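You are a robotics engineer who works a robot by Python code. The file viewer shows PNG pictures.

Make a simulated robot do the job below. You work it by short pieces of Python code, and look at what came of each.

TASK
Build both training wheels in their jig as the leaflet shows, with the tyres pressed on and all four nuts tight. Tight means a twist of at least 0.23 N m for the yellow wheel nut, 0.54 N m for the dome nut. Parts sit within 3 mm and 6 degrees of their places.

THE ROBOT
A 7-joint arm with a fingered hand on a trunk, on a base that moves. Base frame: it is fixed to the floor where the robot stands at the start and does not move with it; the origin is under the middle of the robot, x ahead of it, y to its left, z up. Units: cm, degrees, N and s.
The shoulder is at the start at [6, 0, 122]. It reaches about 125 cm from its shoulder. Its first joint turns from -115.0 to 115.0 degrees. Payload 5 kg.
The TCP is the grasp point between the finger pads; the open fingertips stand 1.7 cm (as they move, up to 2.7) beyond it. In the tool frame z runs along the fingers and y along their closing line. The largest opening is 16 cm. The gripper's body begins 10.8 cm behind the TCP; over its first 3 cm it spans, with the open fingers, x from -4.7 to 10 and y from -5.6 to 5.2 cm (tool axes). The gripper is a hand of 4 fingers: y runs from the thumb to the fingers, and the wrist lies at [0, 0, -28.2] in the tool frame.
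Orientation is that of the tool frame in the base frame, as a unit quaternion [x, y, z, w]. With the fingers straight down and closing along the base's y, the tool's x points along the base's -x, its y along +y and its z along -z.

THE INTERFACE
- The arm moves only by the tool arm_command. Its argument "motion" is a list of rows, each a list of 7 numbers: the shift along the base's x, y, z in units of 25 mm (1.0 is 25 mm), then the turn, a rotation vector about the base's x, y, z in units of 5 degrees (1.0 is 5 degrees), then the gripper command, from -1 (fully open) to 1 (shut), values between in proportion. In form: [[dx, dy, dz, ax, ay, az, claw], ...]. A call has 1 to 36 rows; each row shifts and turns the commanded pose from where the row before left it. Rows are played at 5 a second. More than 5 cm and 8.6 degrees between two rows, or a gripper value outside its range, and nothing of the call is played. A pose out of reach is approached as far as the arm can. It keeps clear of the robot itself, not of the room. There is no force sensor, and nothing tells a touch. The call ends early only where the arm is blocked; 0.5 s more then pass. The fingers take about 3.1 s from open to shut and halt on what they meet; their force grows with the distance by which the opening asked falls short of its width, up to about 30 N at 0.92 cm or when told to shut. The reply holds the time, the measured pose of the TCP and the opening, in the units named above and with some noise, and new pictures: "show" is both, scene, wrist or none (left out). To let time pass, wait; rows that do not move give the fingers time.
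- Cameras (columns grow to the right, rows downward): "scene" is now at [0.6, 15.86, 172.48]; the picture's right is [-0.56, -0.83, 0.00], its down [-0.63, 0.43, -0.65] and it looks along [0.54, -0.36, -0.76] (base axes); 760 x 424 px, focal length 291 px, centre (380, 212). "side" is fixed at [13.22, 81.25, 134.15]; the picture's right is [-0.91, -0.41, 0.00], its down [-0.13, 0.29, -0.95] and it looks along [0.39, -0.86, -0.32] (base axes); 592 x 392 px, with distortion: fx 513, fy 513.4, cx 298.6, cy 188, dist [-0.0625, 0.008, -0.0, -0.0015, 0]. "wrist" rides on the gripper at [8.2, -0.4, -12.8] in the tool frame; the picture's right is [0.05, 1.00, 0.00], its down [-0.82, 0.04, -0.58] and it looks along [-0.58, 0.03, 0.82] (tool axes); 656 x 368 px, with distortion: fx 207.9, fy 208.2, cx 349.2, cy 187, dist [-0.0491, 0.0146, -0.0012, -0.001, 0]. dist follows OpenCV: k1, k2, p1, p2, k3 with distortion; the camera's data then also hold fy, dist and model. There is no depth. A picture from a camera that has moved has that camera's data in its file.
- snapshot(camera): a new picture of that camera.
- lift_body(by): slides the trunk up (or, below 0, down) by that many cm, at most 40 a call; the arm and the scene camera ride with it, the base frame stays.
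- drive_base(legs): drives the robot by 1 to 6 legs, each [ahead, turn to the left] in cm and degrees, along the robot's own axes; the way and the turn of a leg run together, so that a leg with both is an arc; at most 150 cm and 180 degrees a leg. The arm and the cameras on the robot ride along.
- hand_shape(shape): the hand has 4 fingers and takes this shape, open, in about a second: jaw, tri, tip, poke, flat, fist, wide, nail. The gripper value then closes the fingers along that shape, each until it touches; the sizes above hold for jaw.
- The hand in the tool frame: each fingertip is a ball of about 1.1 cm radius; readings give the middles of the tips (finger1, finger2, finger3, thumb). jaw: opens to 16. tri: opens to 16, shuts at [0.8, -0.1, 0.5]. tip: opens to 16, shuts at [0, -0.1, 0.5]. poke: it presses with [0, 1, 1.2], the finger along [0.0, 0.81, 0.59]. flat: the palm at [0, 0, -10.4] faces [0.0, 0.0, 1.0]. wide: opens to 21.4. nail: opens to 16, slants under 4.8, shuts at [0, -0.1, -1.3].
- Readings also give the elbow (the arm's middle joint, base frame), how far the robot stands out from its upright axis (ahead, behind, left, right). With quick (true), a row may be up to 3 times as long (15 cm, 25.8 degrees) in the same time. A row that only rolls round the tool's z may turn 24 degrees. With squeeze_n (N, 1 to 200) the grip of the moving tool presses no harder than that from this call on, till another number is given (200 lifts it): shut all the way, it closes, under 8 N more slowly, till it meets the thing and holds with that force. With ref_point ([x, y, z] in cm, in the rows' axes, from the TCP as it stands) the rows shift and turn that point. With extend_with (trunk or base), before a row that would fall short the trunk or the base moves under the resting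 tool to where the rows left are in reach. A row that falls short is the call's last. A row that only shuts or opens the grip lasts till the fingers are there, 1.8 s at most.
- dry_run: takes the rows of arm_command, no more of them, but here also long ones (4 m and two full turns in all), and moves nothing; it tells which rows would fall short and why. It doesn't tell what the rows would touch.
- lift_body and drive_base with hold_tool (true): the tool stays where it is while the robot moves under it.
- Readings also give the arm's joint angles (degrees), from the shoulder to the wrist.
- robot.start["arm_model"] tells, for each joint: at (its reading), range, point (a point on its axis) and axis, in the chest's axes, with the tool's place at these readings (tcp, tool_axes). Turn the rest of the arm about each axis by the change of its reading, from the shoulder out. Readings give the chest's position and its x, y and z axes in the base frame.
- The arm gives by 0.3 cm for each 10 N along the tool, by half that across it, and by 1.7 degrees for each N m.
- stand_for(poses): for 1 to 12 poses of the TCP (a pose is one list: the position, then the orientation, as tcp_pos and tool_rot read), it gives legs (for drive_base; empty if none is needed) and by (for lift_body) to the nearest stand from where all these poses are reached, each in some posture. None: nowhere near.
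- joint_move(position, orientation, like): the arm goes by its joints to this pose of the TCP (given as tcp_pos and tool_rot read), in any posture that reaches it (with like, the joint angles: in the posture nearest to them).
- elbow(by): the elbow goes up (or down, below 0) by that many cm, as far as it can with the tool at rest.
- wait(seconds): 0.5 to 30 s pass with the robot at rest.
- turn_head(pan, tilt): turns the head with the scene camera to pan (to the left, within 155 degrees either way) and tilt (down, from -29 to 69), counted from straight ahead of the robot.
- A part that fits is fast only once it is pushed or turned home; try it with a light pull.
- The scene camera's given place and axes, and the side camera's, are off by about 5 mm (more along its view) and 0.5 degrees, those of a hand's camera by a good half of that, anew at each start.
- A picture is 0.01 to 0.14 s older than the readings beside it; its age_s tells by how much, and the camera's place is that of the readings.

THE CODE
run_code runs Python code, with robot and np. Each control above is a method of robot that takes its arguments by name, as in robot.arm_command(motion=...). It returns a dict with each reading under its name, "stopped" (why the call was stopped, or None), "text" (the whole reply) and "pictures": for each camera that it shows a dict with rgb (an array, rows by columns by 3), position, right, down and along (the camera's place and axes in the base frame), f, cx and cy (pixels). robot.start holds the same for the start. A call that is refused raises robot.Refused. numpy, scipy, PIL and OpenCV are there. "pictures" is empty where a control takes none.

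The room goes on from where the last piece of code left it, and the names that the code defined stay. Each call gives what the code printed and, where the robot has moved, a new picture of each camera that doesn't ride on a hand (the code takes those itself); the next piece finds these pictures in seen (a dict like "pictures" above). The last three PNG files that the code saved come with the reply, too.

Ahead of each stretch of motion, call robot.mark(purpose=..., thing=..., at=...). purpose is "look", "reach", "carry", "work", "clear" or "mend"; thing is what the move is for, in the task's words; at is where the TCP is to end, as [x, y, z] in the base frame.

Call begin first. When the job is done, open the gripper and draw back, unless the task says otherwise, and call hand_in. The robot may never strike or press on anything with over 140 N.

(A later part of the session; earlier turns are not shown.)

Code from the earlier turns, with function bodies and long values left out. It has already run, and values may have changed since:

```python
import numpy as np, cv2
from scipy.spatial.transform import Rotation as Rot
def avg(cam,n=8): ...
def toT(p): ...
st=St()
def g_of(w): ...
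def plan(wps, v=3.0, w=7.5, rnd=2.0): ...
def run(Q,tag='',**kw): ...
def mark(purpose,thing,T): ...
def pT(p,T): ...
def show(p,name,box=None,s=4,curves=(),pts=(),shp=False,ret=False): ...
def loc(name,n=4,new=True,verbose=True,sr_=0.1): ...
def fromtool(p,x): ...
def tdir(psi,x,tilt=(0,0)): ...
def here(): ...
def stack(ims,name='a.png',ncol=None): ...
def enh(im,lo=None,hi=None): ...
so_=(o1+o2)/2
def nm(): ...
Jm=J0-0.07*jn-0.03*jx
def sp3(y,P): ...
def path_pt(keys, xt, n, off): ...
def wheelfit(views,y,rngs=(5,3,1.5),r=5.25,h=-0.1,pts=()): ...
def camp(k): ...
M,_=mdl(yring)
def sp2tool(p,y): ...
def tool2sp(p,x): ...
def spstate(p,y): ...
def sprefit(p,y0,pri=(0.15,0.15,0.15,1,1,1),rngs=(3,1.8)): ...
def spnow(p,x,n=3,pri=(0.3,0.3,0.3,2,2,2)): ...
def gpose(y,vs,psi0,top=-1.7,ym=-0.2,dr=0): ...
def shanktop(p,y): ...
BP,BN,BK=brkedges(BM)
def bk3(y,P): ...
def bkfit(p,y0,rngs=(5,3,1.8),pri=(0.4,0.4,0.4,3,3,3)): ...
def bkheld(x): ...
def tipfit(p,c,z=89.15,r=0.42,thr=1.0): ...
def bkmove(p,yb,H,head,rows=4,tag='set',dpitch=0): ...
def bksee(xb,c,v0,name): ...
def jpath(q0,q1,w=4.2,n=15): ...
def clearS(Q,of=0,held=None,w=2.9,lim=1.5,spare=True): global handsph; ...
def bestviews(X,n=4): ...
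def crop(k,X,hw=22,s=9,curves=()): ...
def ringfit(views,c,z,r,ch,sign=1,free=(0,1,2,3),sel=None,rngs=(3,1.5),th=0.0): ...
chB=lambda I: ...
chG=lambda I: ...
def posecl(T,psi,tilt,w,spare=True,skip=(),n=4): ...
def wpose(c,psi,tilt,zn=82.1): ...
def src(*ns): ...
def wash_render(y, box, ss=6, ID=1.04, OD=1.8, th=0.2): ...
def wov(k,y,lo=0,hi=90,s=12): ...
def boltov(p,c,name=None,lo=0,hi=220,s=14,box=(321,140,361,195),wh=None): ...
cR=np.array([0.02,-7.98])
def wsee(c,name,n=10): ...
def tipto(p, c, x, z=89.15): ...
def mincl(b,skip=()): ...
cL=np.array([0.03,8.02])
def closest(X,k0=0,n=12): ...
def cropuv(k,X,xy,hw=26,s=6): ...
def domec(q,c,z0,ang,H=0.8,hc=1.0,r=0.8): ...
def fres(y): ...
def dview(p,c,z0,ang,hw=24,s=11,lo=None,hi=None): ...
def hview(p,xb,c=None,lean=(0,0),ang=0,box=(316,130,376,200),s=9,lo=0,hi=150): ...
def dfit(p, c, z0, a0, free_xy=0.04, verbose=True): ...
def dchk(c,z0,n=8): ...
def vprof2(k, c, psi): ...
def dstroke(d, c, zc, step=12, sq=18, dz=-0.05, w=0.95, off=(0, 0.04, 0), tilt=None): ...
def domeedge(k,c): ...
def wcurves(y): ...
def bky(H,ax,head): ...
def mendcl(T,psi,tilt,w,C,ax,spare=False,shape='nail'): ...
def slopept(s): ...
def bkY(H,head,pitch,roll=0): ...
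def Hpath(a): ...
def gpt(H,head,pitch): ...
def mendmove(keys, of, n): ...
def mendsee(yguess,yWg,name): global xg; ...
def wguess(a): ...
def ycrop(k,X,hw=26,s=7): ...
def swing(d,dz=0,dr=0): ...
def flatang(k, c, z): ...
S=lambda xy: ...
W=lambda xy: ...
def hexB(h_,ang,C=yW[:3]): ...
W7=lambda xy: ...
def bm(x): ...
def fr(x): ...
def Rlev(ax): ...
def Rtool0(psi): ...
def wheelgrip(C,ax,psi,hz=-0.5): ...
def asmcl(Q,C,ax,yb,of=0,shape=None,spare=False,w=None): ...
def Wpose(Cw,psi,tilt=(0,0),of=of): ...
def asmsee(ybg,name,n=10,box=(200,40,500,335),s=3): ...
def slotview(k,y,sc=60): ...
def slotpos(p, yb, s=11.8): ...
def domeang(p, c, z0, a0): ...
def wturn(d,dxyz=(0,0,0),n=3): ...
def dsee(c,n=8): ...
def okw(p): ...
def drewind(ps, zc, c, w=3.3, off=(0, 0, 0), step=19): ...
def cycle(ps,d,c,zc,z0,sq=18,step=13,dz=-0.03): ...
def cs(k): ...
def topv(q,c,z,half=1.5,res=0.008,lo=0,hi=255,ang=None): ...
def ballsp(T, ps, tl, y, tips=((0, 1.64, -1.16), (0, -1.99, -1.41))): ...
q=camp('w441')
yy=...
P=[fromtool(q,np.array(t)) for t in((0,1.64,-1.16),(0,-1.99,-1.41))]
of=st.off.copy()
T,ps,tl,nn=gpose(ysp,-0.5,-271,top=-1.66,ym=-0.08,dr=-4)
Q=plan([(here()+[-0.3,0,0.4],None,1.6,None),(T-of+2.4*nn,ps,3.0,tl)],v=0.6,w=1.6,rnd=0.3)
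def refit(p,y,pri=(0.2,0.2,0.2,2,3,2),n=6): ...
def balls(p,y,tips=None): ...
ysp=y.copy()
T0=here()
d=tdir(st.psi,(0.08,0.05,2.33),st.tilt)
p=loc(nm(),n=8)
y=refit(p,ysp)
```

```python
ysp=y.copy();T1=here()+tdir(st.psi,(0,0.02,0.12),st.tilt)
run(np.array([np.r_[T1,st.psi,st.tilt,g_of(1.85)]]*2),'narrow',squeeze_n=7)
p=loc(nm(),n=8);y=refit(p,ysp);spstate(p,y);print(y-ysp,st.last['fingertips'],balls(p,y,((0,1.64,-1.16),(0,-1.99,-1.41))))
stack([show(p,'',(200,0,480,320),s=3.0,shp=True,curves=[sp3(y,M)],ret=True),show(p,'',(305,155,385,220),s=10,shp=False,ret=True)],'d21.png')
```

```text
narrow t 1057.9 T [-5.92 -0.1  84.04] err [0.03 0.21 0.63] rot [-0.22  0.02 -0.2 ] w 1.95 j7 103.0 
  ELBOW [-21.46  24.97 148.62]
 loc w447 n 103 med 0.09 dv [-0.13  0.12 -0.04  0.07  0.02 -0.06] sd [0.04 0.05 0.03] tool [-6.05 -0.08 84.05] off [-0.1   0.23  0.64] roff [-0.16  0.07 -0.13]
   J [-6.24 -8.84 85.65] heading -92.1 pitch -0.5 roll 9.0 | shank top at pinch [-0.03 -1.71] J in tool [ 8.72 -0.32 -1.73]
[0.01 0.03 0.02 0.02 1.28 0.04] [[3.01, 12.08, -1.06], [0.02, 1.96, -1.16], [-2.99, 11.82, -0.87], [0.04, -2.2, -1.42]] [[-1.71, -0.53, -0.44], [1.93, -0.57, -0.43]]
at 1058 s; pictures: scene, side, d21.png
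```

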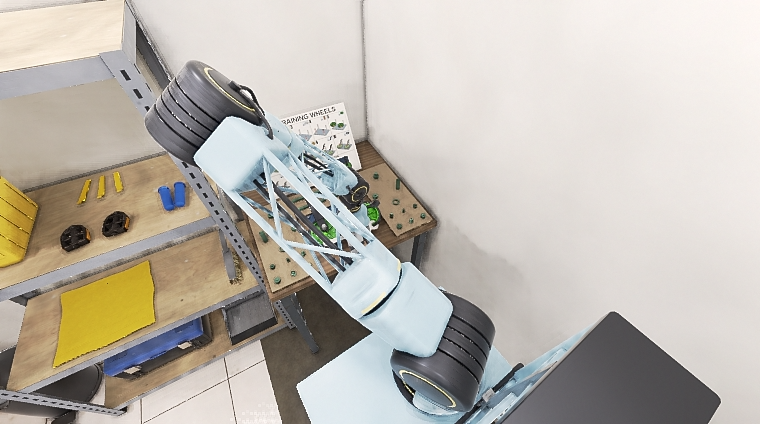

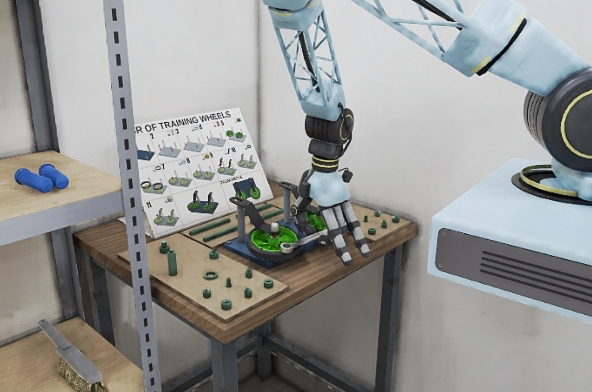

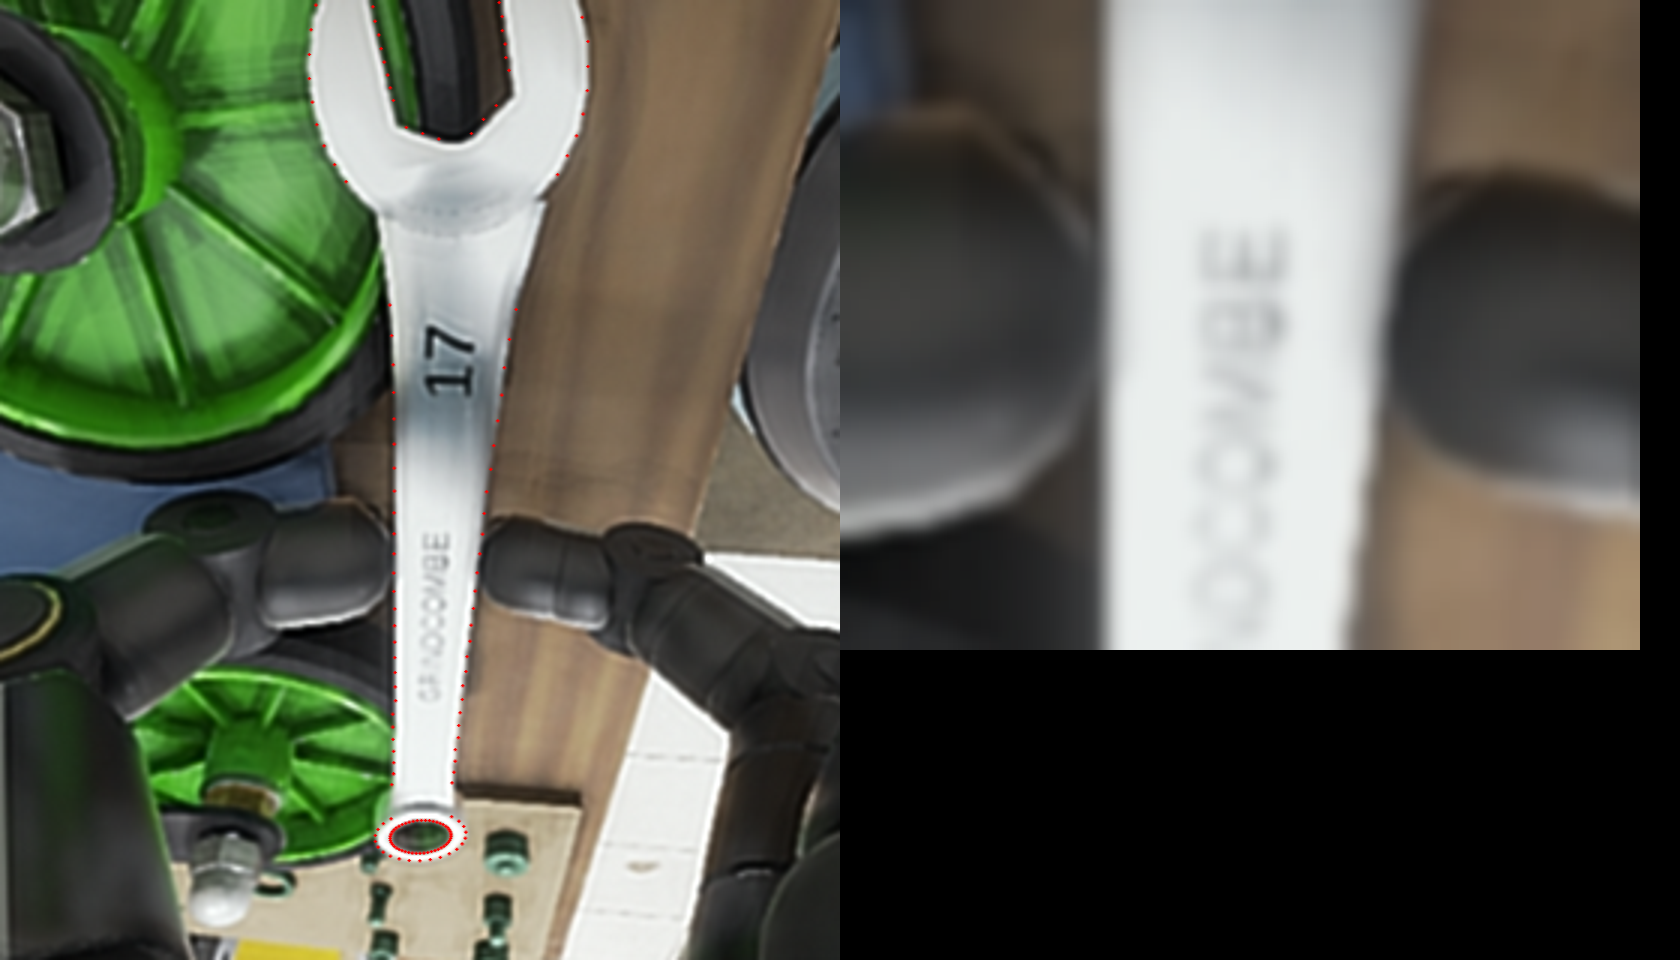

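```python
ysp=y.copy()
run(np.array([np.r_[T1,st.psi,st.tilt,g_of(1.45)]]*2),'pinch',squeeze_n=7)
p=loc(nm(),n=8);y=refit(p,ysp);spstate(p,y);print(y-ysp,st.last['fingertips'],balls(p,y,((0,1.64,-1.16),(0,-1.99,-1.41))))
stack([show(p,'',(200,0,480,320),s=3.0,shp=True,curves=[sp3(y,M)],ret=True),show(p,'',(305,155,385,220),s=10,shp=False,ret=True)],'d21.png')
```

```text
pinch t 1058.8 T [-5.9  -0.11 84.05] err [0.04 0.21 0.64] rot [-0.22  0.02 -0.2 ] w 1.49 j7 103.0 
  ELBOW [-21.46  24.97 148.62]
 loc w448 n 112 med 0.11 dv [-0.13  0.1  -0.04  0.07  0.03 -0.07] sd [0.03 0.04 0.03] tool [-6.04 -0.09 84.06] off [-0.09  0.22  0.66] roff [-0.16  0.07 -0.15]
   J [-6.24 -8.84 85.64] heading -92.4 pitch -0.7 roll 8.2 | shank top at pinch [-0.08 -1.74] J in tool [ 8.72 -0.32 -1.72]
[ 0.01 -0.   -0.    0.28  0.74 -0.29] [[2.95, 11.15, -0.55], [-0.07, 1.79, -1.19], [-2.92, 11.21, -0.43], [0.0, -2.01, -1.39]] [[-1.75, -0.55, -0.49], [1.89, -0.57, -0.43]]
at 1059 s; pictures: scene, side, d21.png
```

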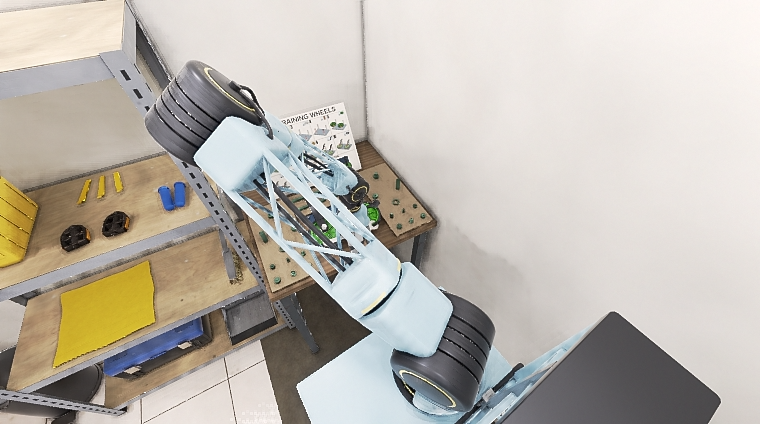

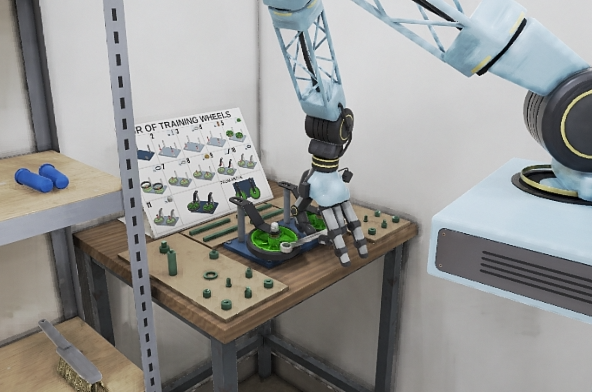

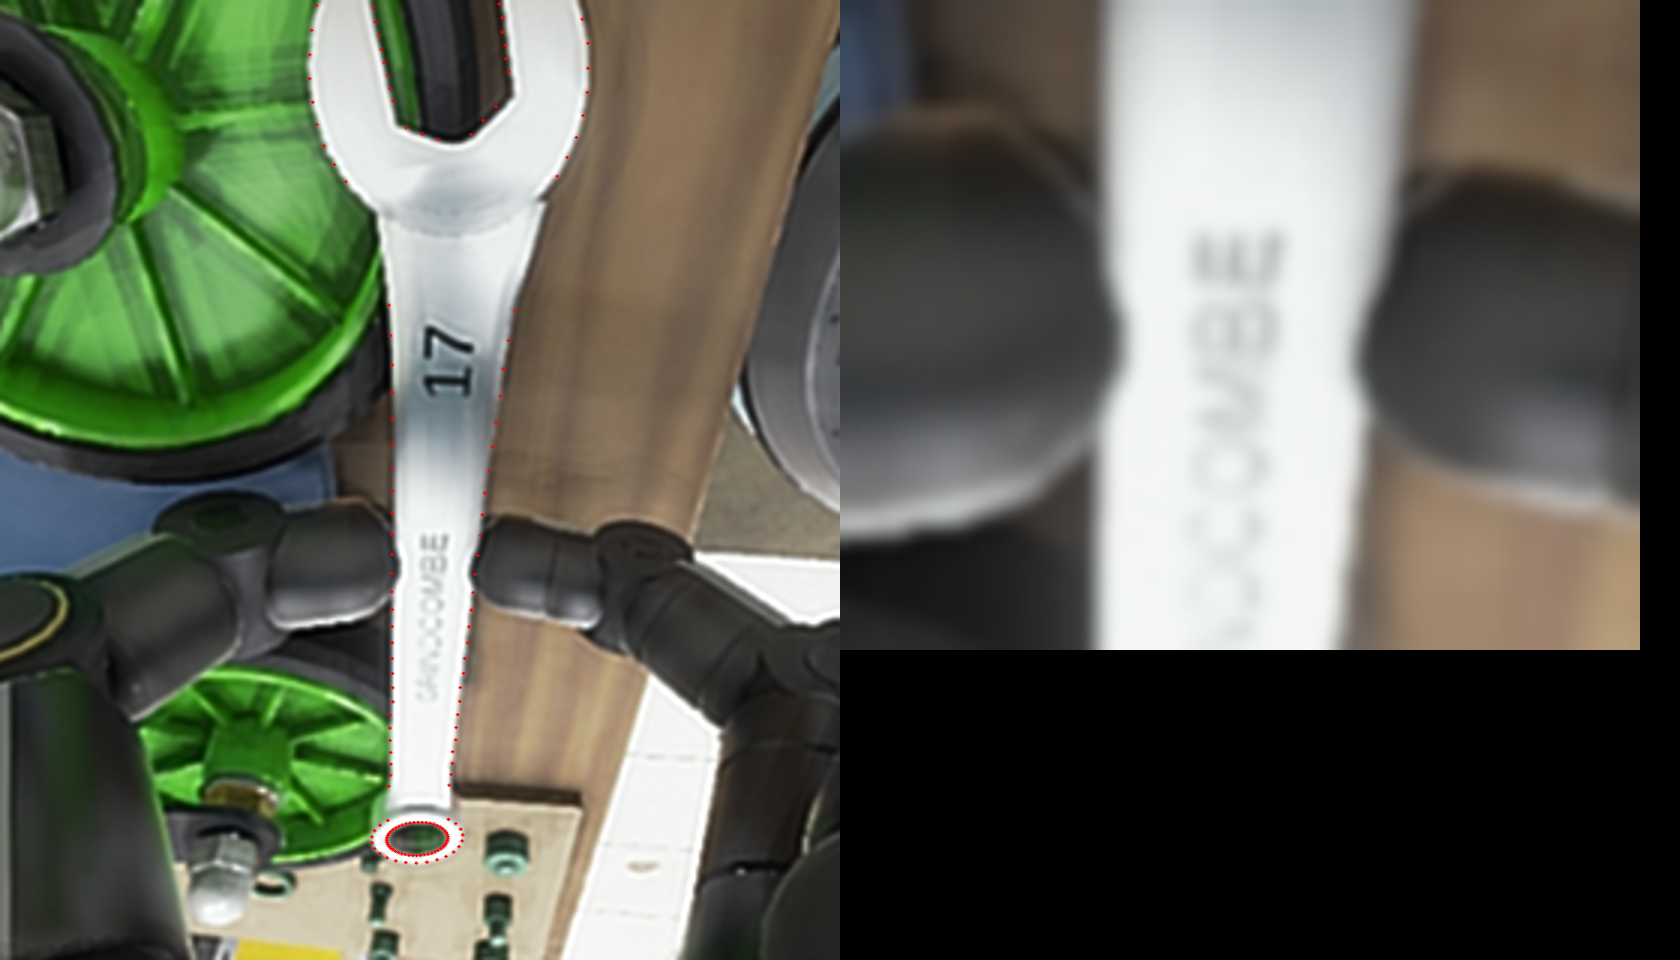

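```python
ysp=y.copy()
run(np.array([np.r_[T1,st.psi,st.tilt,g_of(1.1)],np.r_[T1,st.psi,st.tilt,1.0],np.r_[T1,st.psi,st.tilt,1.0]]),'shut',squeeze_n=7)
p=loc(nm(),n=8);y=refit(p,ysp);spstate(p,y);print(y-ysp,st.last['fingertips'],balls(p,y,((0,1.64,-1.16),(0,-1.99,-1.41))));xsp=sp2tool(p,y)
stack([show(p,'',(200,0,480,320),s=3.0,shp=True,curves=[sp3(y,M)],ret=True),show(p,'',(305,155,385,220),s=10,shp=False,ret=True)],'d21.png')
```

```text
shut t 1059.9 T [-5.91 -0.1  84.04] err [0.04 0.22 0.63] rot [-0.22  0.02 -0.2 ] w 1.43 j7 103.1 
  ELBOW [-21.46  24.97 148.62]
 loc w449 n 109 med 0.11 dv [-0.13  0.1  -0.04  0.08  0.03 -0.07] sd [0.03 0.04 0.03] tool [-6.04 -0.08 84.05] off [-0.09  0.23  0.65] roff [-0.15  0.09 -0.14]
   J [-6.25 -8.85 85.65] heading -92.4 pitch -0.7 roll 8.8 | shank top at pinch [-0.06 -1.75] J in tool [ 8.73 -0.3  -1.73]
[-0.01 -0.01  0.   -0.03 -0.63  0.01] [[2.95, 9.47, 0.37], [-0.07, 1.79, -1.19], [-3.01, 10.13, 0.16], [0.02, -1.92, -1.54]] [[-1.73, -0.53, -0.48], [1.91, -0.56, -0.46]]
at 1060 s; pictures: scene, side, d21.png
```

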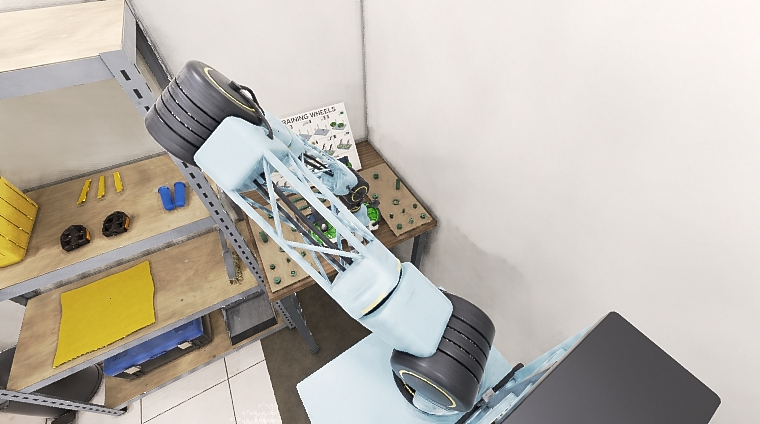

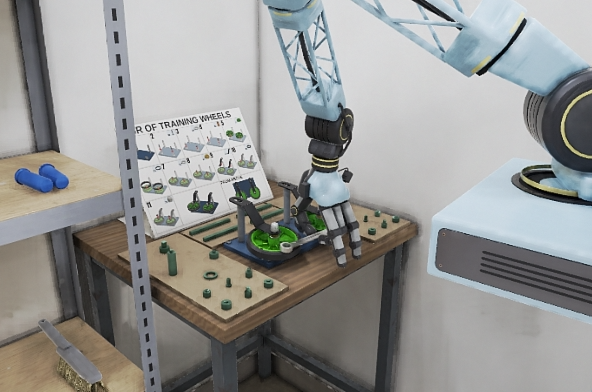

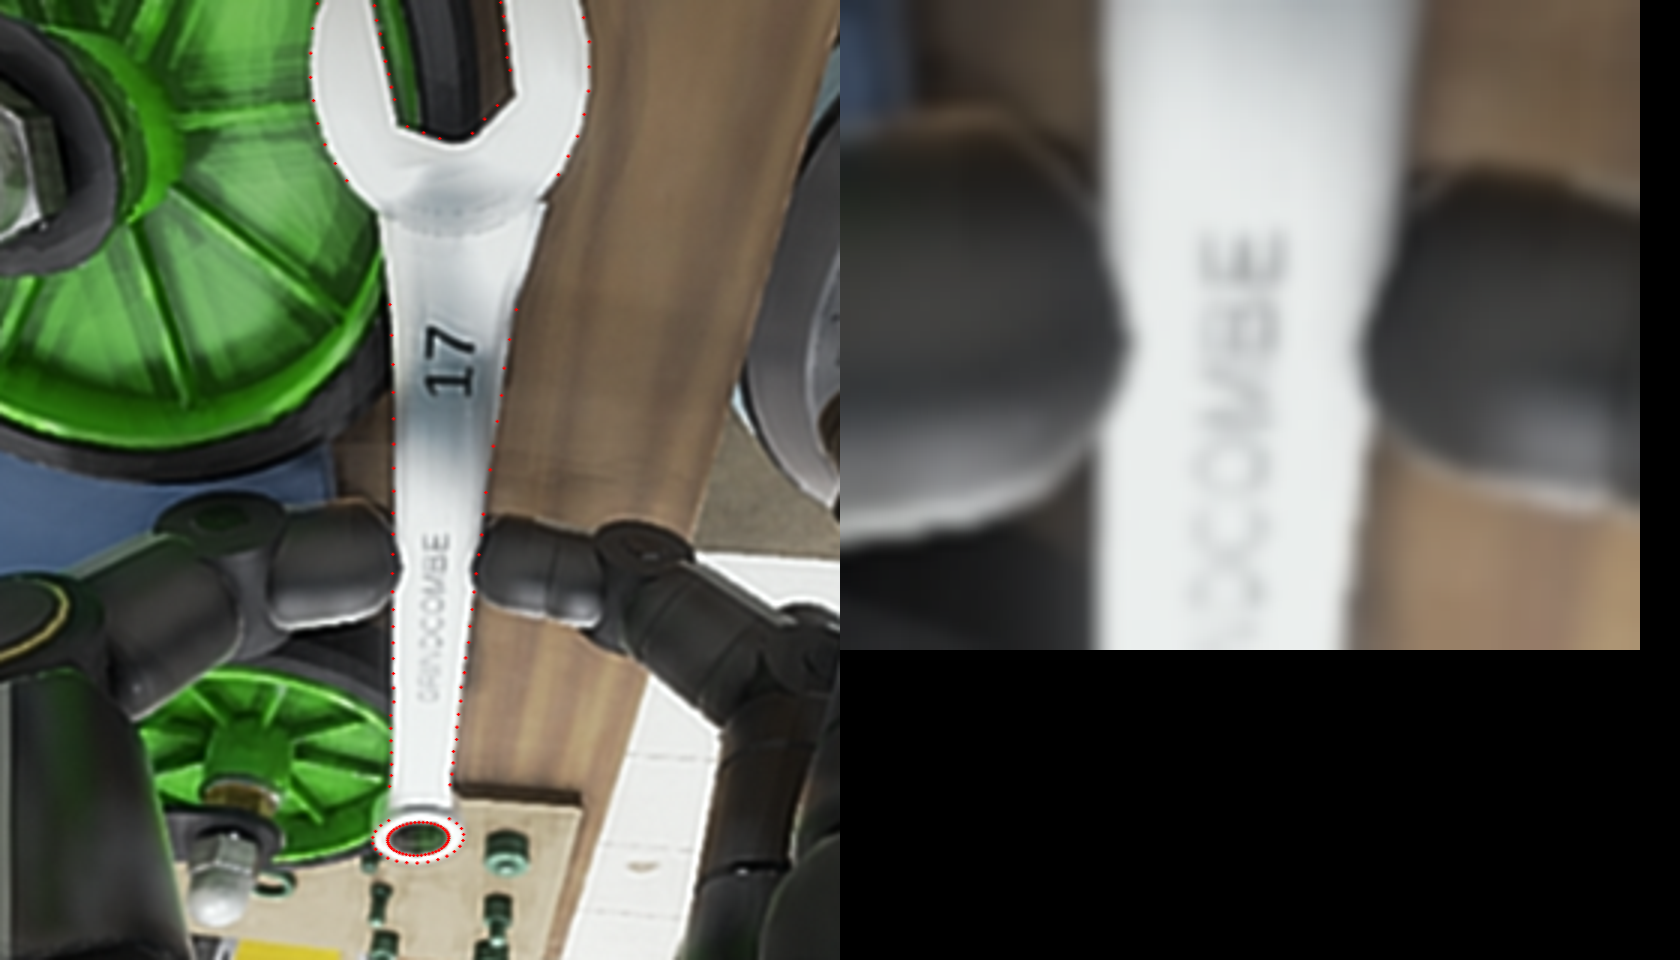

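```python
xt=np.array([0,-0.1,-1.5]);c=here()+tdir(st.psi,xt,st.tilt)
Q=path_pt([(c+[0.05,0,0.1],st.psi,st.tilt),(c+[0.38,0,0.8],st.psi,np.array(st.tilt)+[-3,0]),(c+[0.4,0,1.9],st.psi,np.array(st.tilt)+[-6,0])],xt,[1,5,3],np.zeros(3));run(Q,'lift')
p=loc(nm(),n=8);y,xsp=spnow(p,xsp);s=avg('side',6);print(st.last['width'],balls(p,y,((0,1.64,-1.16),(0,-1.99,-1.41))))
for c in (cL,cR): wheelfit([(p,np.zeros(2),0.7,3,1.5),(s,so_,1.5,10,0.6)],[0,c[1],85.95,0,0],rngs=(5,3,1.5))
show(s,'d22.png',(215,175,375,290),s=6,shp=True)
stack([show(p,'',(150,0,480,320),s=3.0,shp=True,curves=[sp3(y,M)],ret=True),np.vstack([topv(p,cR,88.55,half=1.8,ang=22),topv(p,cL,88.55,half=1.8,ang=21)])],'d23.png')
```

```text
lift t 1062.0 T [-5.93 -0.14 86.  ] err [-0.22  0.17  0.69] rot [ 0.03 -0.33 -0.26] w 1.42 j7 115.6 
  ELBOW [-21.66  26.09 148.2 ]
  settled after 3
 loc w450 n 99 med 0.10 dv [-0.11  0.02  0.01 -0.05  0.05  0.02] sd [0.04 0.05 0.03] tool [-5.92 -0.19 86.04] off [-0.21  0.12  0.73] roff [-0.01 -0.13 -0.19]
  f2 [-0.07, 1.79, -1.19] th [0.02, -1.92, -1.54] spare 9.47 off [-0.21  0.12  0.73]
   J [-5.93 -8.95 87.35] heading -92.2 pitch -2.2 roll 3.2 | shank top at pinch [-0.06 -1.7 ] J in tool [ 8.72 -0.35 -1.49]
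1.42 [[-1.73, -0.54, -0.43], [1.91, -0.58, -0.42]]
  rim [-0.14  8.14 85.99 -1.32 -2.43] axis [-0.04  0.02  1.  ] lean 2.8 n [27, 70] 85 head bottom [ 0.    8.06 82.65] nut mid [-0.18  8.16 86.96]
  rim [-0.21 -8.15 86.02  2.58 -0.94] axis [-0.02 -0.04  1.  ] lean 2.7 n [41, 0] 35 head bottom [-0.15 -8.   82.68] nut mid [-0.22 -8.19 86.99]
at 1063 s; pictures: scene, side, d22.png, d23.png
```

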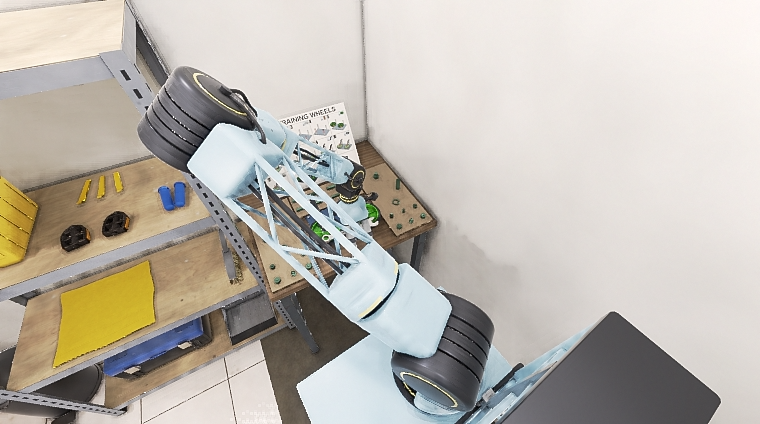

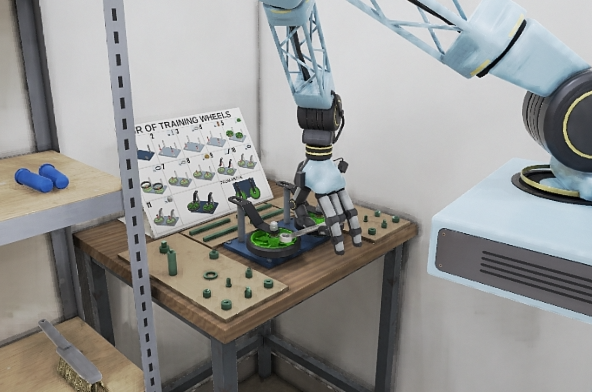

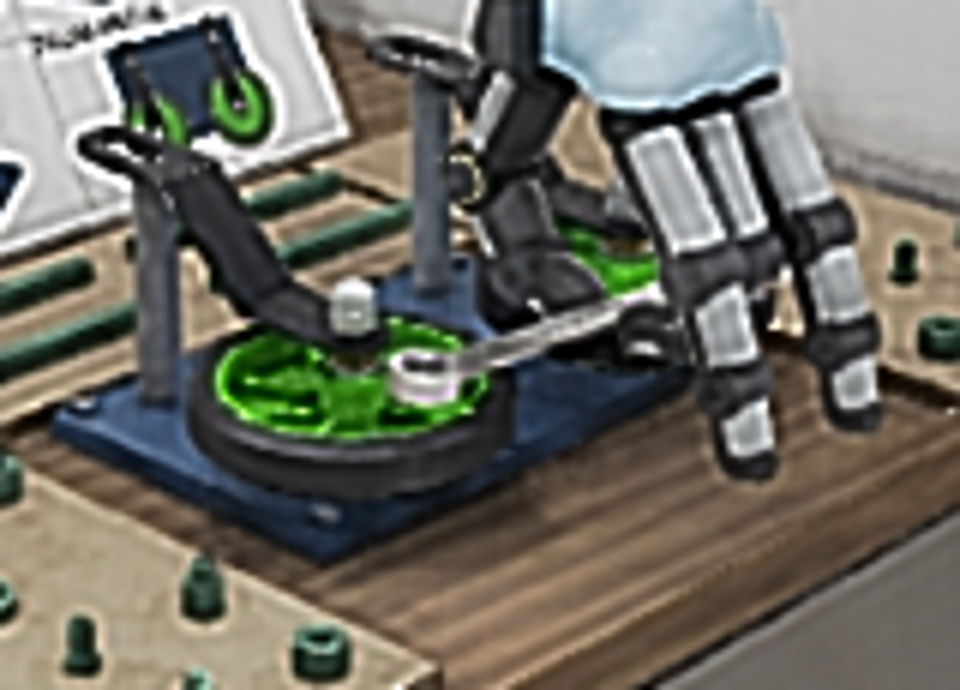

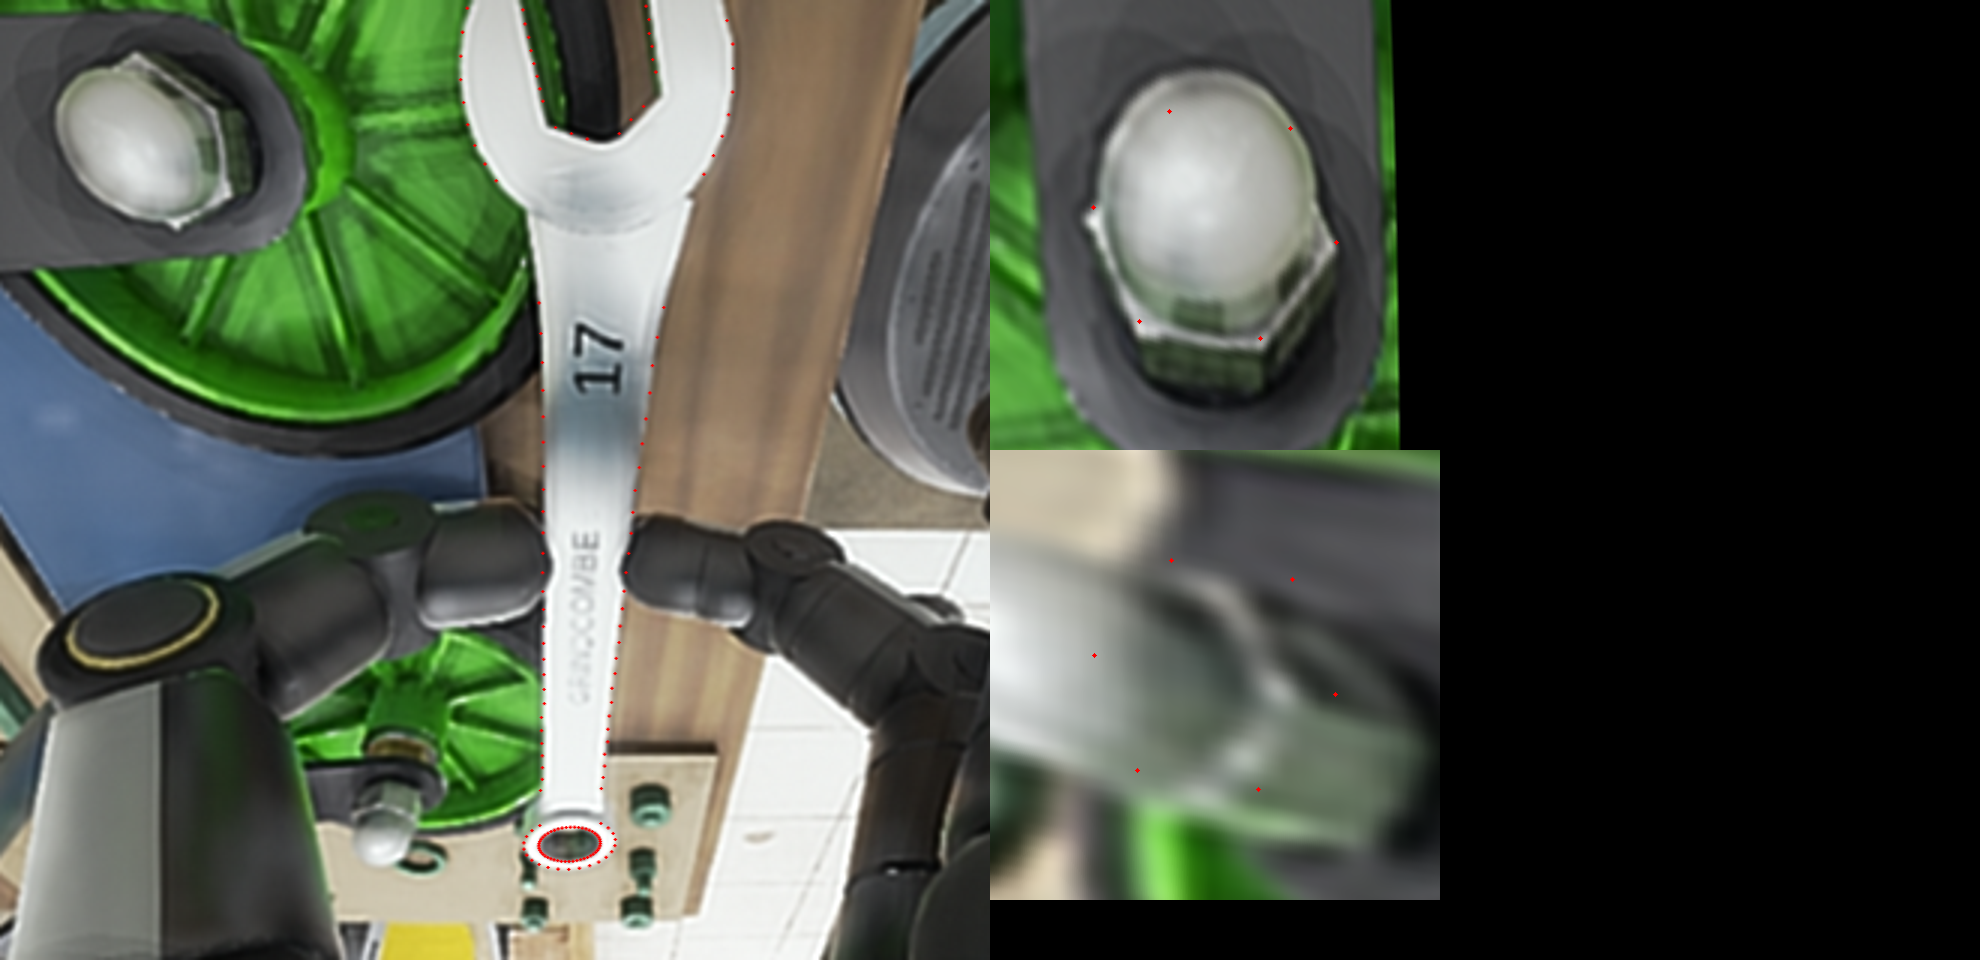

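```python
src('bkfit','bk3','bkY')
s=avg('side',10);sc=avg('scene',6)
stack([show(s,'',(220,175,300,225),s=12,shp=True,ret=True),show(dict(p,rgb=enh(p['rgb'],0,160)),'',(0,0,330,300),s=3,shp=True,ret=True)],'d24.png')
show(sc,'d25.png',(300,170,420,260),s=9,shp=True)
```

```text
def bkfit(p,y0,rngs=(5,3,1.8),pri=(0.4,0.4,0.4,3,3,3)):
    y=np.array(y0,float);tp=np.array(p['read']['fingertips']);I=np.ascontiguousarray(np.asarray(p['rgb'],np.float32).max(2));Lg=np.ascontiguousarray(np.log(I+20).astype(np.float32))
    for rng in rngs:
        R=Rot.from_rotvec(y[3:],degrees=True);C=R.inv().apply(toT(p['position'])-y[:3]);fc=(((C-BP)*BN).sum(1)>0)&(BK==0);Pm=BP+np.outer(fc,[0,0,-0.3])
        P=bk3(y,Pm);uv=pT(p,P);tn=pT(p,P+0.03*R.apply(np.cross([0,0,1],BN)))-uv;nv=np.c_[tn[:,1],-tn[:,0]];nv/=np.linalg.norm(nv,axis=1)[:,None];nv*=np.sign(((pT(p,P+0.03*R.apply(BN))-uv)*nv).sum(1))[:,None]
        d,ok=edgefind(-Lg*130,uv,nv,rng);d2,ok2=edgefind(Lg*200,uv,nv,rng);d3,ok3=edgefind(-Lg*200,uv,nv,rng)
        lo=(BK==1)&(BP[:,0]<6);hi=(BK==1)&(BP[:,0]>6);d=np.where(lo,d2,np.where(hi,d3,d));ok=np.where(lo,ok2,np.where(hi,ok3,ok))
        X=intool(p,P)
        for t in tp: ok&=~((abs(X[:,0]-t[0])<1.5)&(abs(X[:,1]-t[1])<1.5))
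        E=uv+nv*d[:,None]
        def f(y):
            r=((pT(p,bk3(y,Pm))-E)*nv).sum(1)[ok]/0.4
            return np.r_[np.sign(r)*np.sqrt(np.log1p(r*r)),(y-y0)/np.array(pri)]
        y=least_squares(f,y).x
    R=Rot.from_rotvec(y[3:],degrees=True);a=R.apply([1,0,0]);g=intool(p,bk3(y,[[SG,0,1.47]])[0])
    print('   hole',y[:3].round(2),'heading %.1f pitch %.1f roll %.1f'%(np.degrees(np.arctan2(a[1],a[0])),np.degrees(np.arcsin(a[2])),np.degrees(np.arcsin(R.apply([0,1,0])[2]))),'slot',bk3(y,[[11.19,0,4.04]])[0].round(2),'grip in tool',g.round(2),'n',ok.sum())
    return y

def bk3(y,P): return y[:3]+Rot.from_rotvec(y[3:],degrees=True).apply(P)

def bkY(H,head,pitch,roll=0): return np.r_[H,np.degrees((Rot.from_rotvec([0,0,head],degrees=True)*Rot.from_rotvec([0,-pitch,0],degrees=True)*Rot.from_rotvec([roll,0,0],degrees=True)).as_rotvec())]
at 1063 s; pictures: d24.png, d25.png
```

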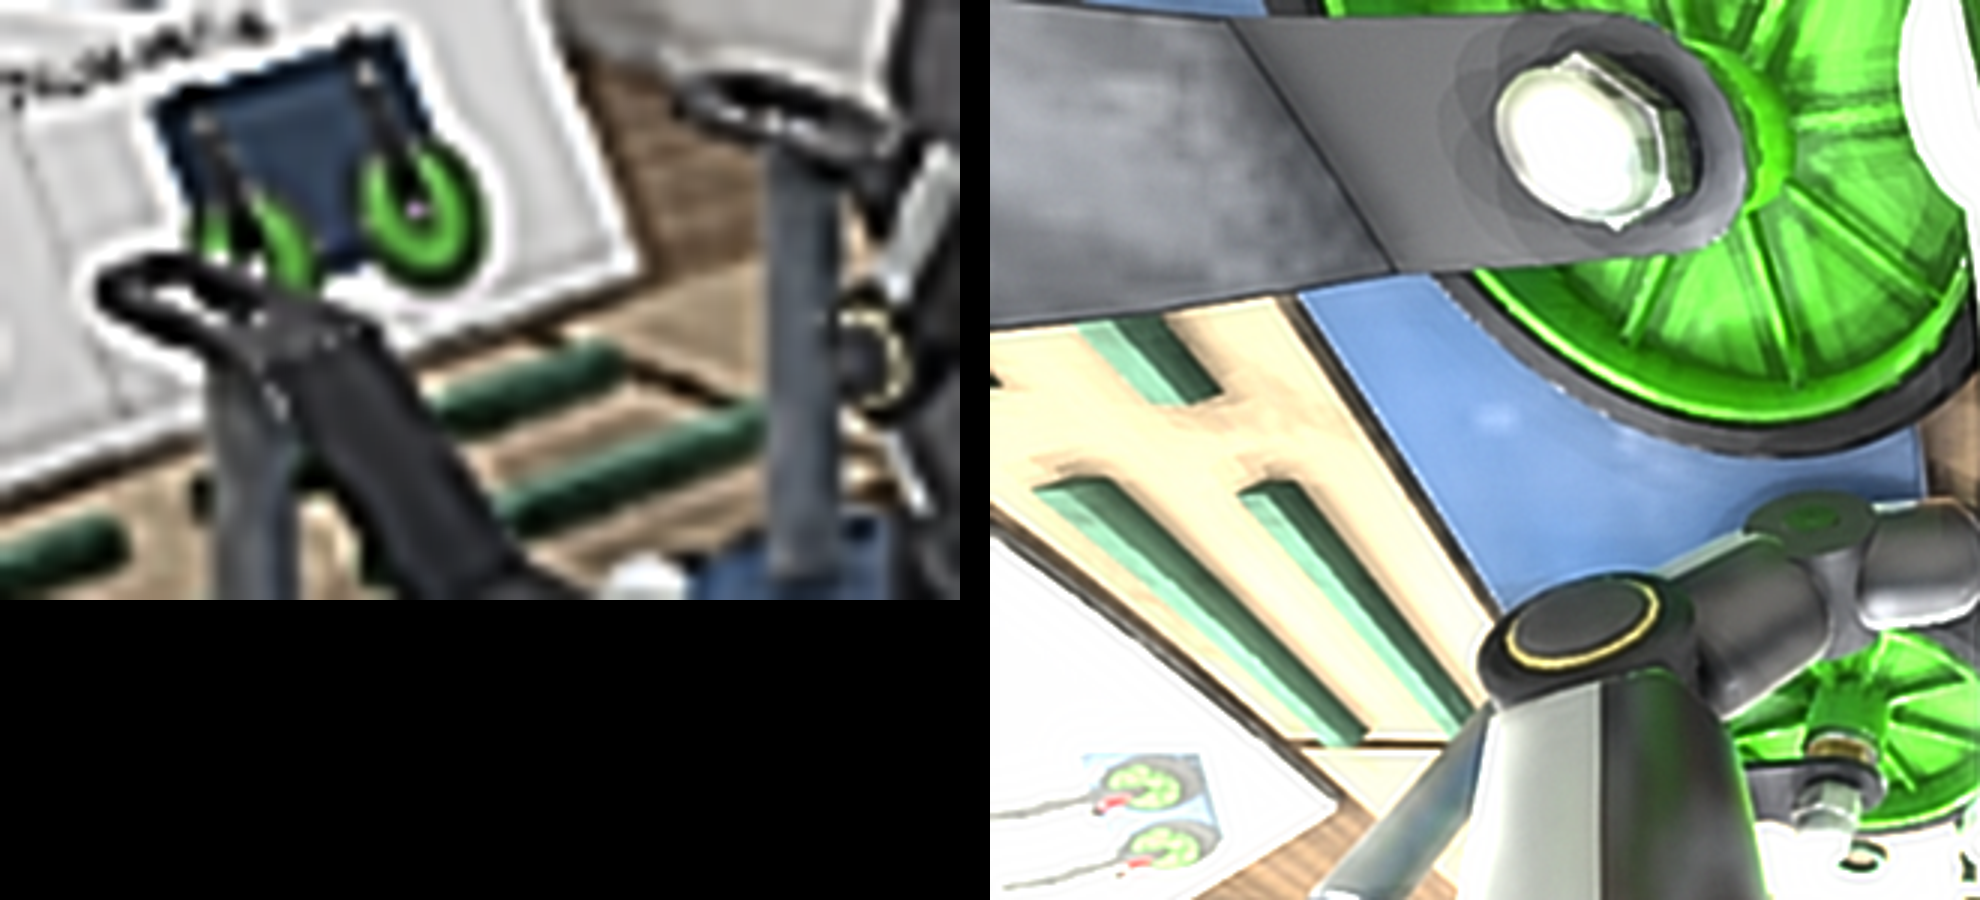

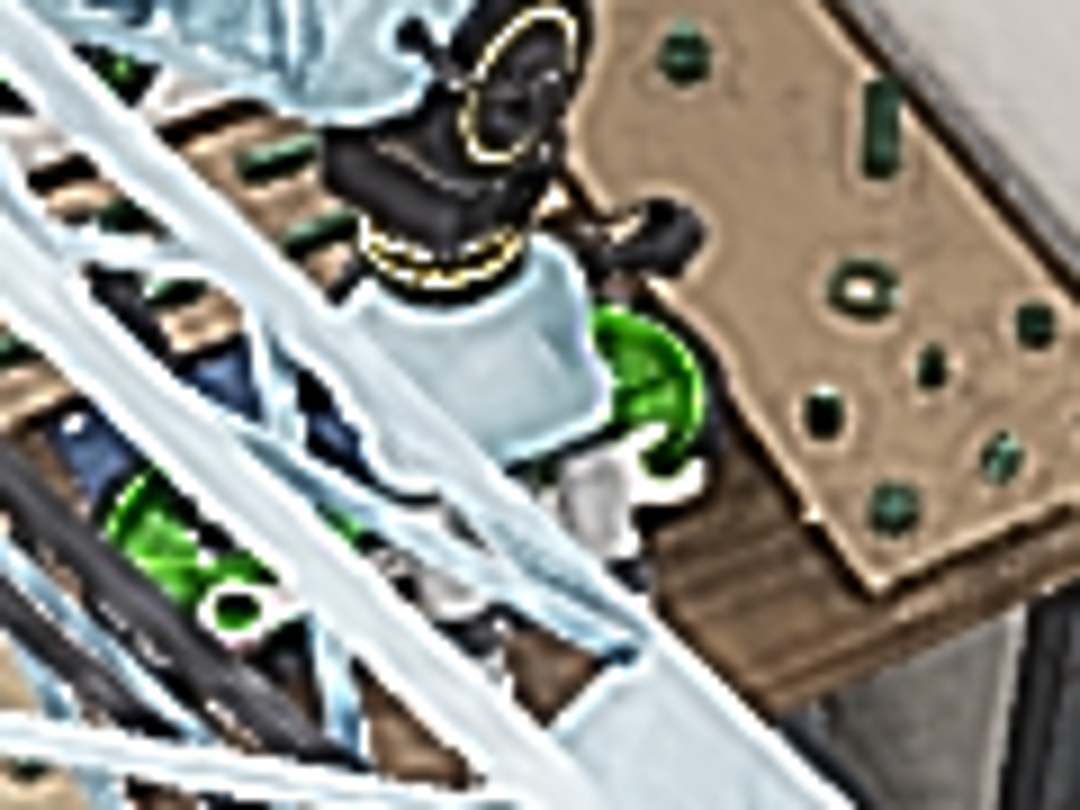

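```python
pN=p
for k in('w434','w438','w441','w444','w449','w450'):
    q=camp(k);print(k);yb=bkY([0.03,-7.98,87.48],0,0)
    for i in range(3):
        import io,contextlib
        with contextlib.redirect_stdout(io.StringIO()): yb=bkfit(q,yb,rngs=(8,5,3,1.8),pri=(0.4,0.4,0.2,3,3,3))
    yb=bkfit(q,yb)
ybR=yb.copy()
print(toT(s['position']),toT(sc['position']))
def side_over(s,ys,box=(220,175,300,225),sc_=12):
    return show(s,'',box,s=sc_,shp=True,ret=True,curves=[pT(s,bk3(yb,BP))+so_ for yb in ys])
im1=side_over(s,[bkY([0.03,-7.98,87.48],0,0),bkY([0.05,8.02,87.5],0,0)])
im2=show(dict(p,rgb=enh(p['rgb'],0,160)),'',(0,0,330,300),s=3,shp=True,ret=True,curves=[bk3(ybR,BP),bk3(bkY([0.05,8.02,87.5],0,0),BP)])
stack([im1,im2],'d24.png')
```

```text
w434
   hole [ 0.08 -8.05 87.49] heading 0.7 pitch -0.5 roll -0.0 slot [11.3  -7.91 91.44] grip in tool [  7.49 -16.45   4.37] n 34
w438
   hole [ 0.04 -8.02 87.49] heading 0.8 pitch -0.3 roll 0.3 slot [11.25 -7.89 91.47] grip in tool [  7.48 -11.9   -2.46] n 19
w441
   hole [-0.03 -8.04 87.62] heading 0.8 pitch -0.7 roll 0.6 slot [11.2  -7.92 91.53] grip in tool [  7.52 -11.47  -4.38] n 15
w444
   hole [ 0.1  -7.68 86.95] heading 2.7 pitch -0.5 roll -2.5 slot [11.3  -6.98 90.89] grip in tool [  6.94 -11.45  -2.13] n 19
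w449
   hole [ 0.09 -7.76 87.72] heading 3.0 pitch 2.9 roll -3.0 slot [11.04 -6.98 92.31] grip in tool [  6.67 -12.98  -4.41] n 10
w450
   hole [-0.24 -7.96 87.72] heading 3.5 pitch 3.5 roll -1.6 slot [10.66 -7.17 92.44] grip in tool [  6.76 -12.03  -3.79] n 17
[-76.67  83.22 134.15] [-65.67  21.01 172.09]
at 1063 s; pictures: d24.png
```

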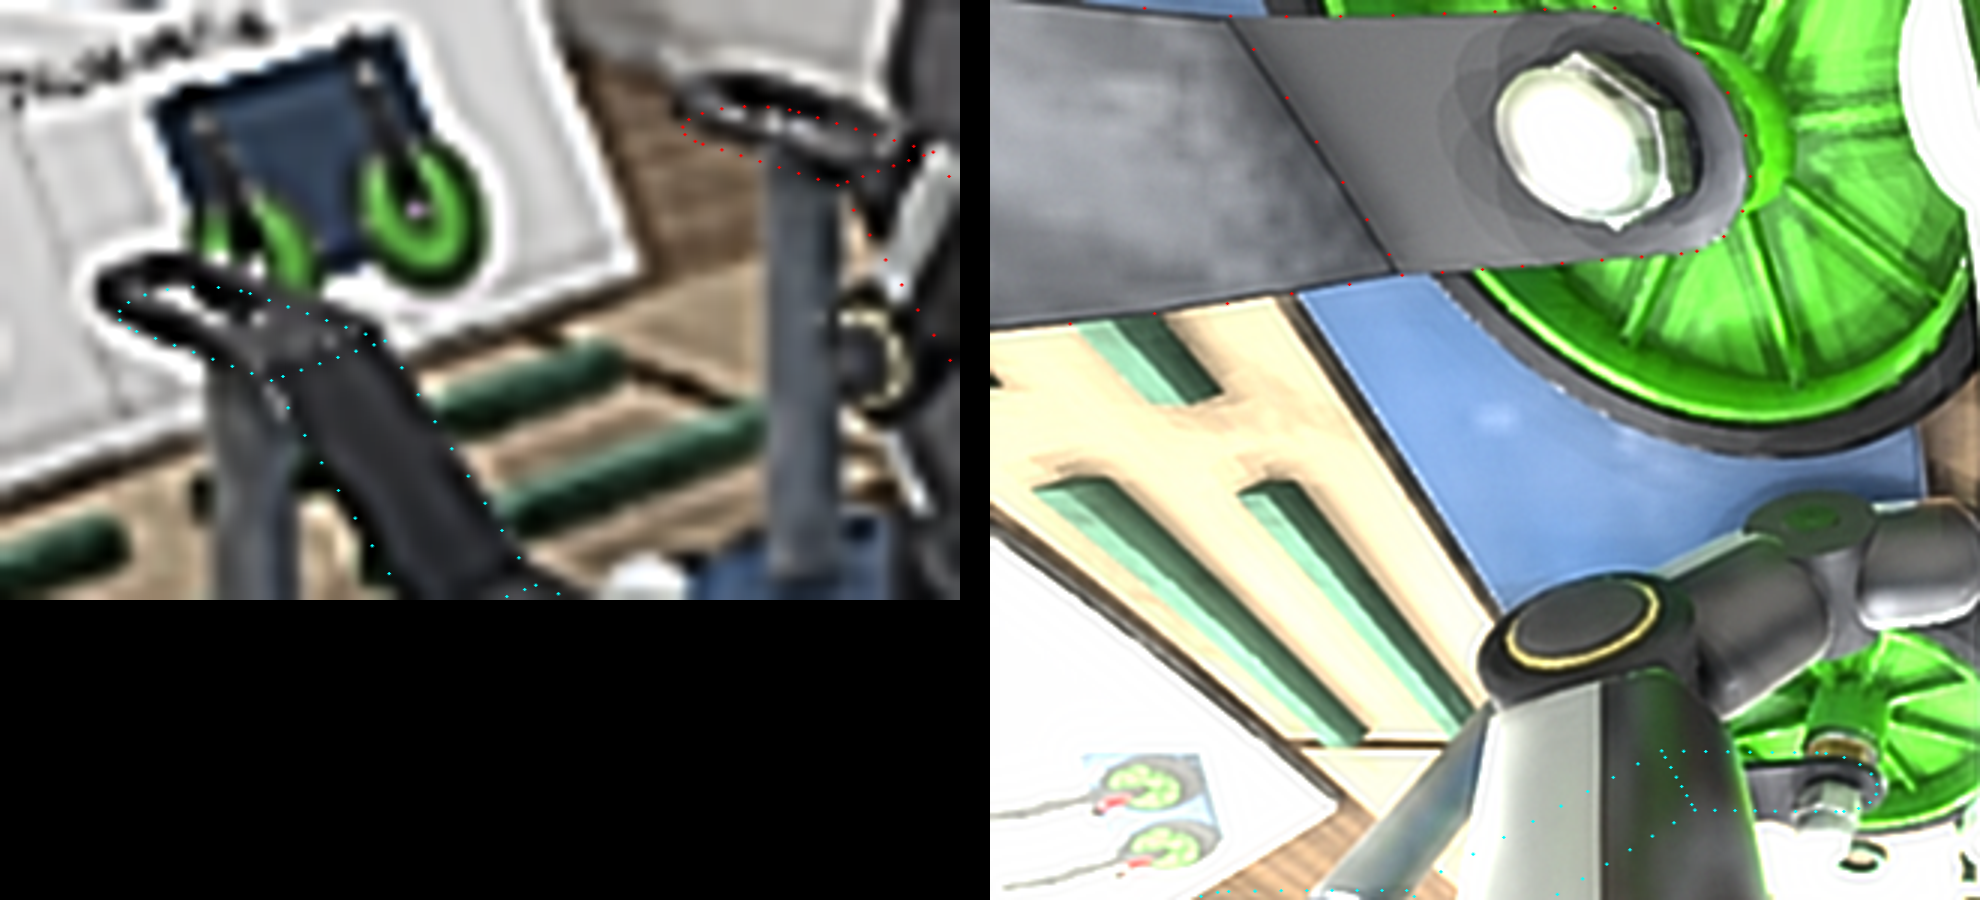

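```python
run(np.array([np.r_[here()+[0,0,dz],st.psi,st.tilt,1.0] for dz in(0.1,0.3,0.5)]),'firm',squeeze_n=12)
p=loc(nm(),n=8,verbose=False);y,xsp=spnow(p,xsp);print(st.last['width'],balls(p,y,((0,1.64,-1.16),(0,-1.99,-1.41))),xsp.round(2))
stack([show(p,'',(200,0,480,320),s=3.0,shp=True,curves=[sp3(y,M)],ret=True),show(p,'',(305,155,385,220),s=10,shp=False,ret=True)],'d21.png')
```

```text
firm t 1063.8 T [-5.73 -0.15 86.61] err [-0.03  0.16  0.8 ] rot [ 0.03 -0.33 -0.26] w 1.32 j7 116.2 
  ELBOW [-21.86  26.5  148.61]
  f2 [-0.07, 1.79, -1.19] th [-0.04, -1.97, -1.33] spare 9.47 off [-0.06  0.15  0.72]
   J [-5.79 -8.91 87.79] heading -92.1 pitch -2.2 roll 3.9 | shank top at pinch [-0.04 -1.66] J in tool [ 8.71 -0.33 -1.44]
1.32 [[-1.71, -0.55, -0.37], [1.93, -0.59, -0.4]] [   8.71   -0.33   -1.44 -123.79  125.27    3.66]
at 1064 s; pictures: scene, side, d21.png
```

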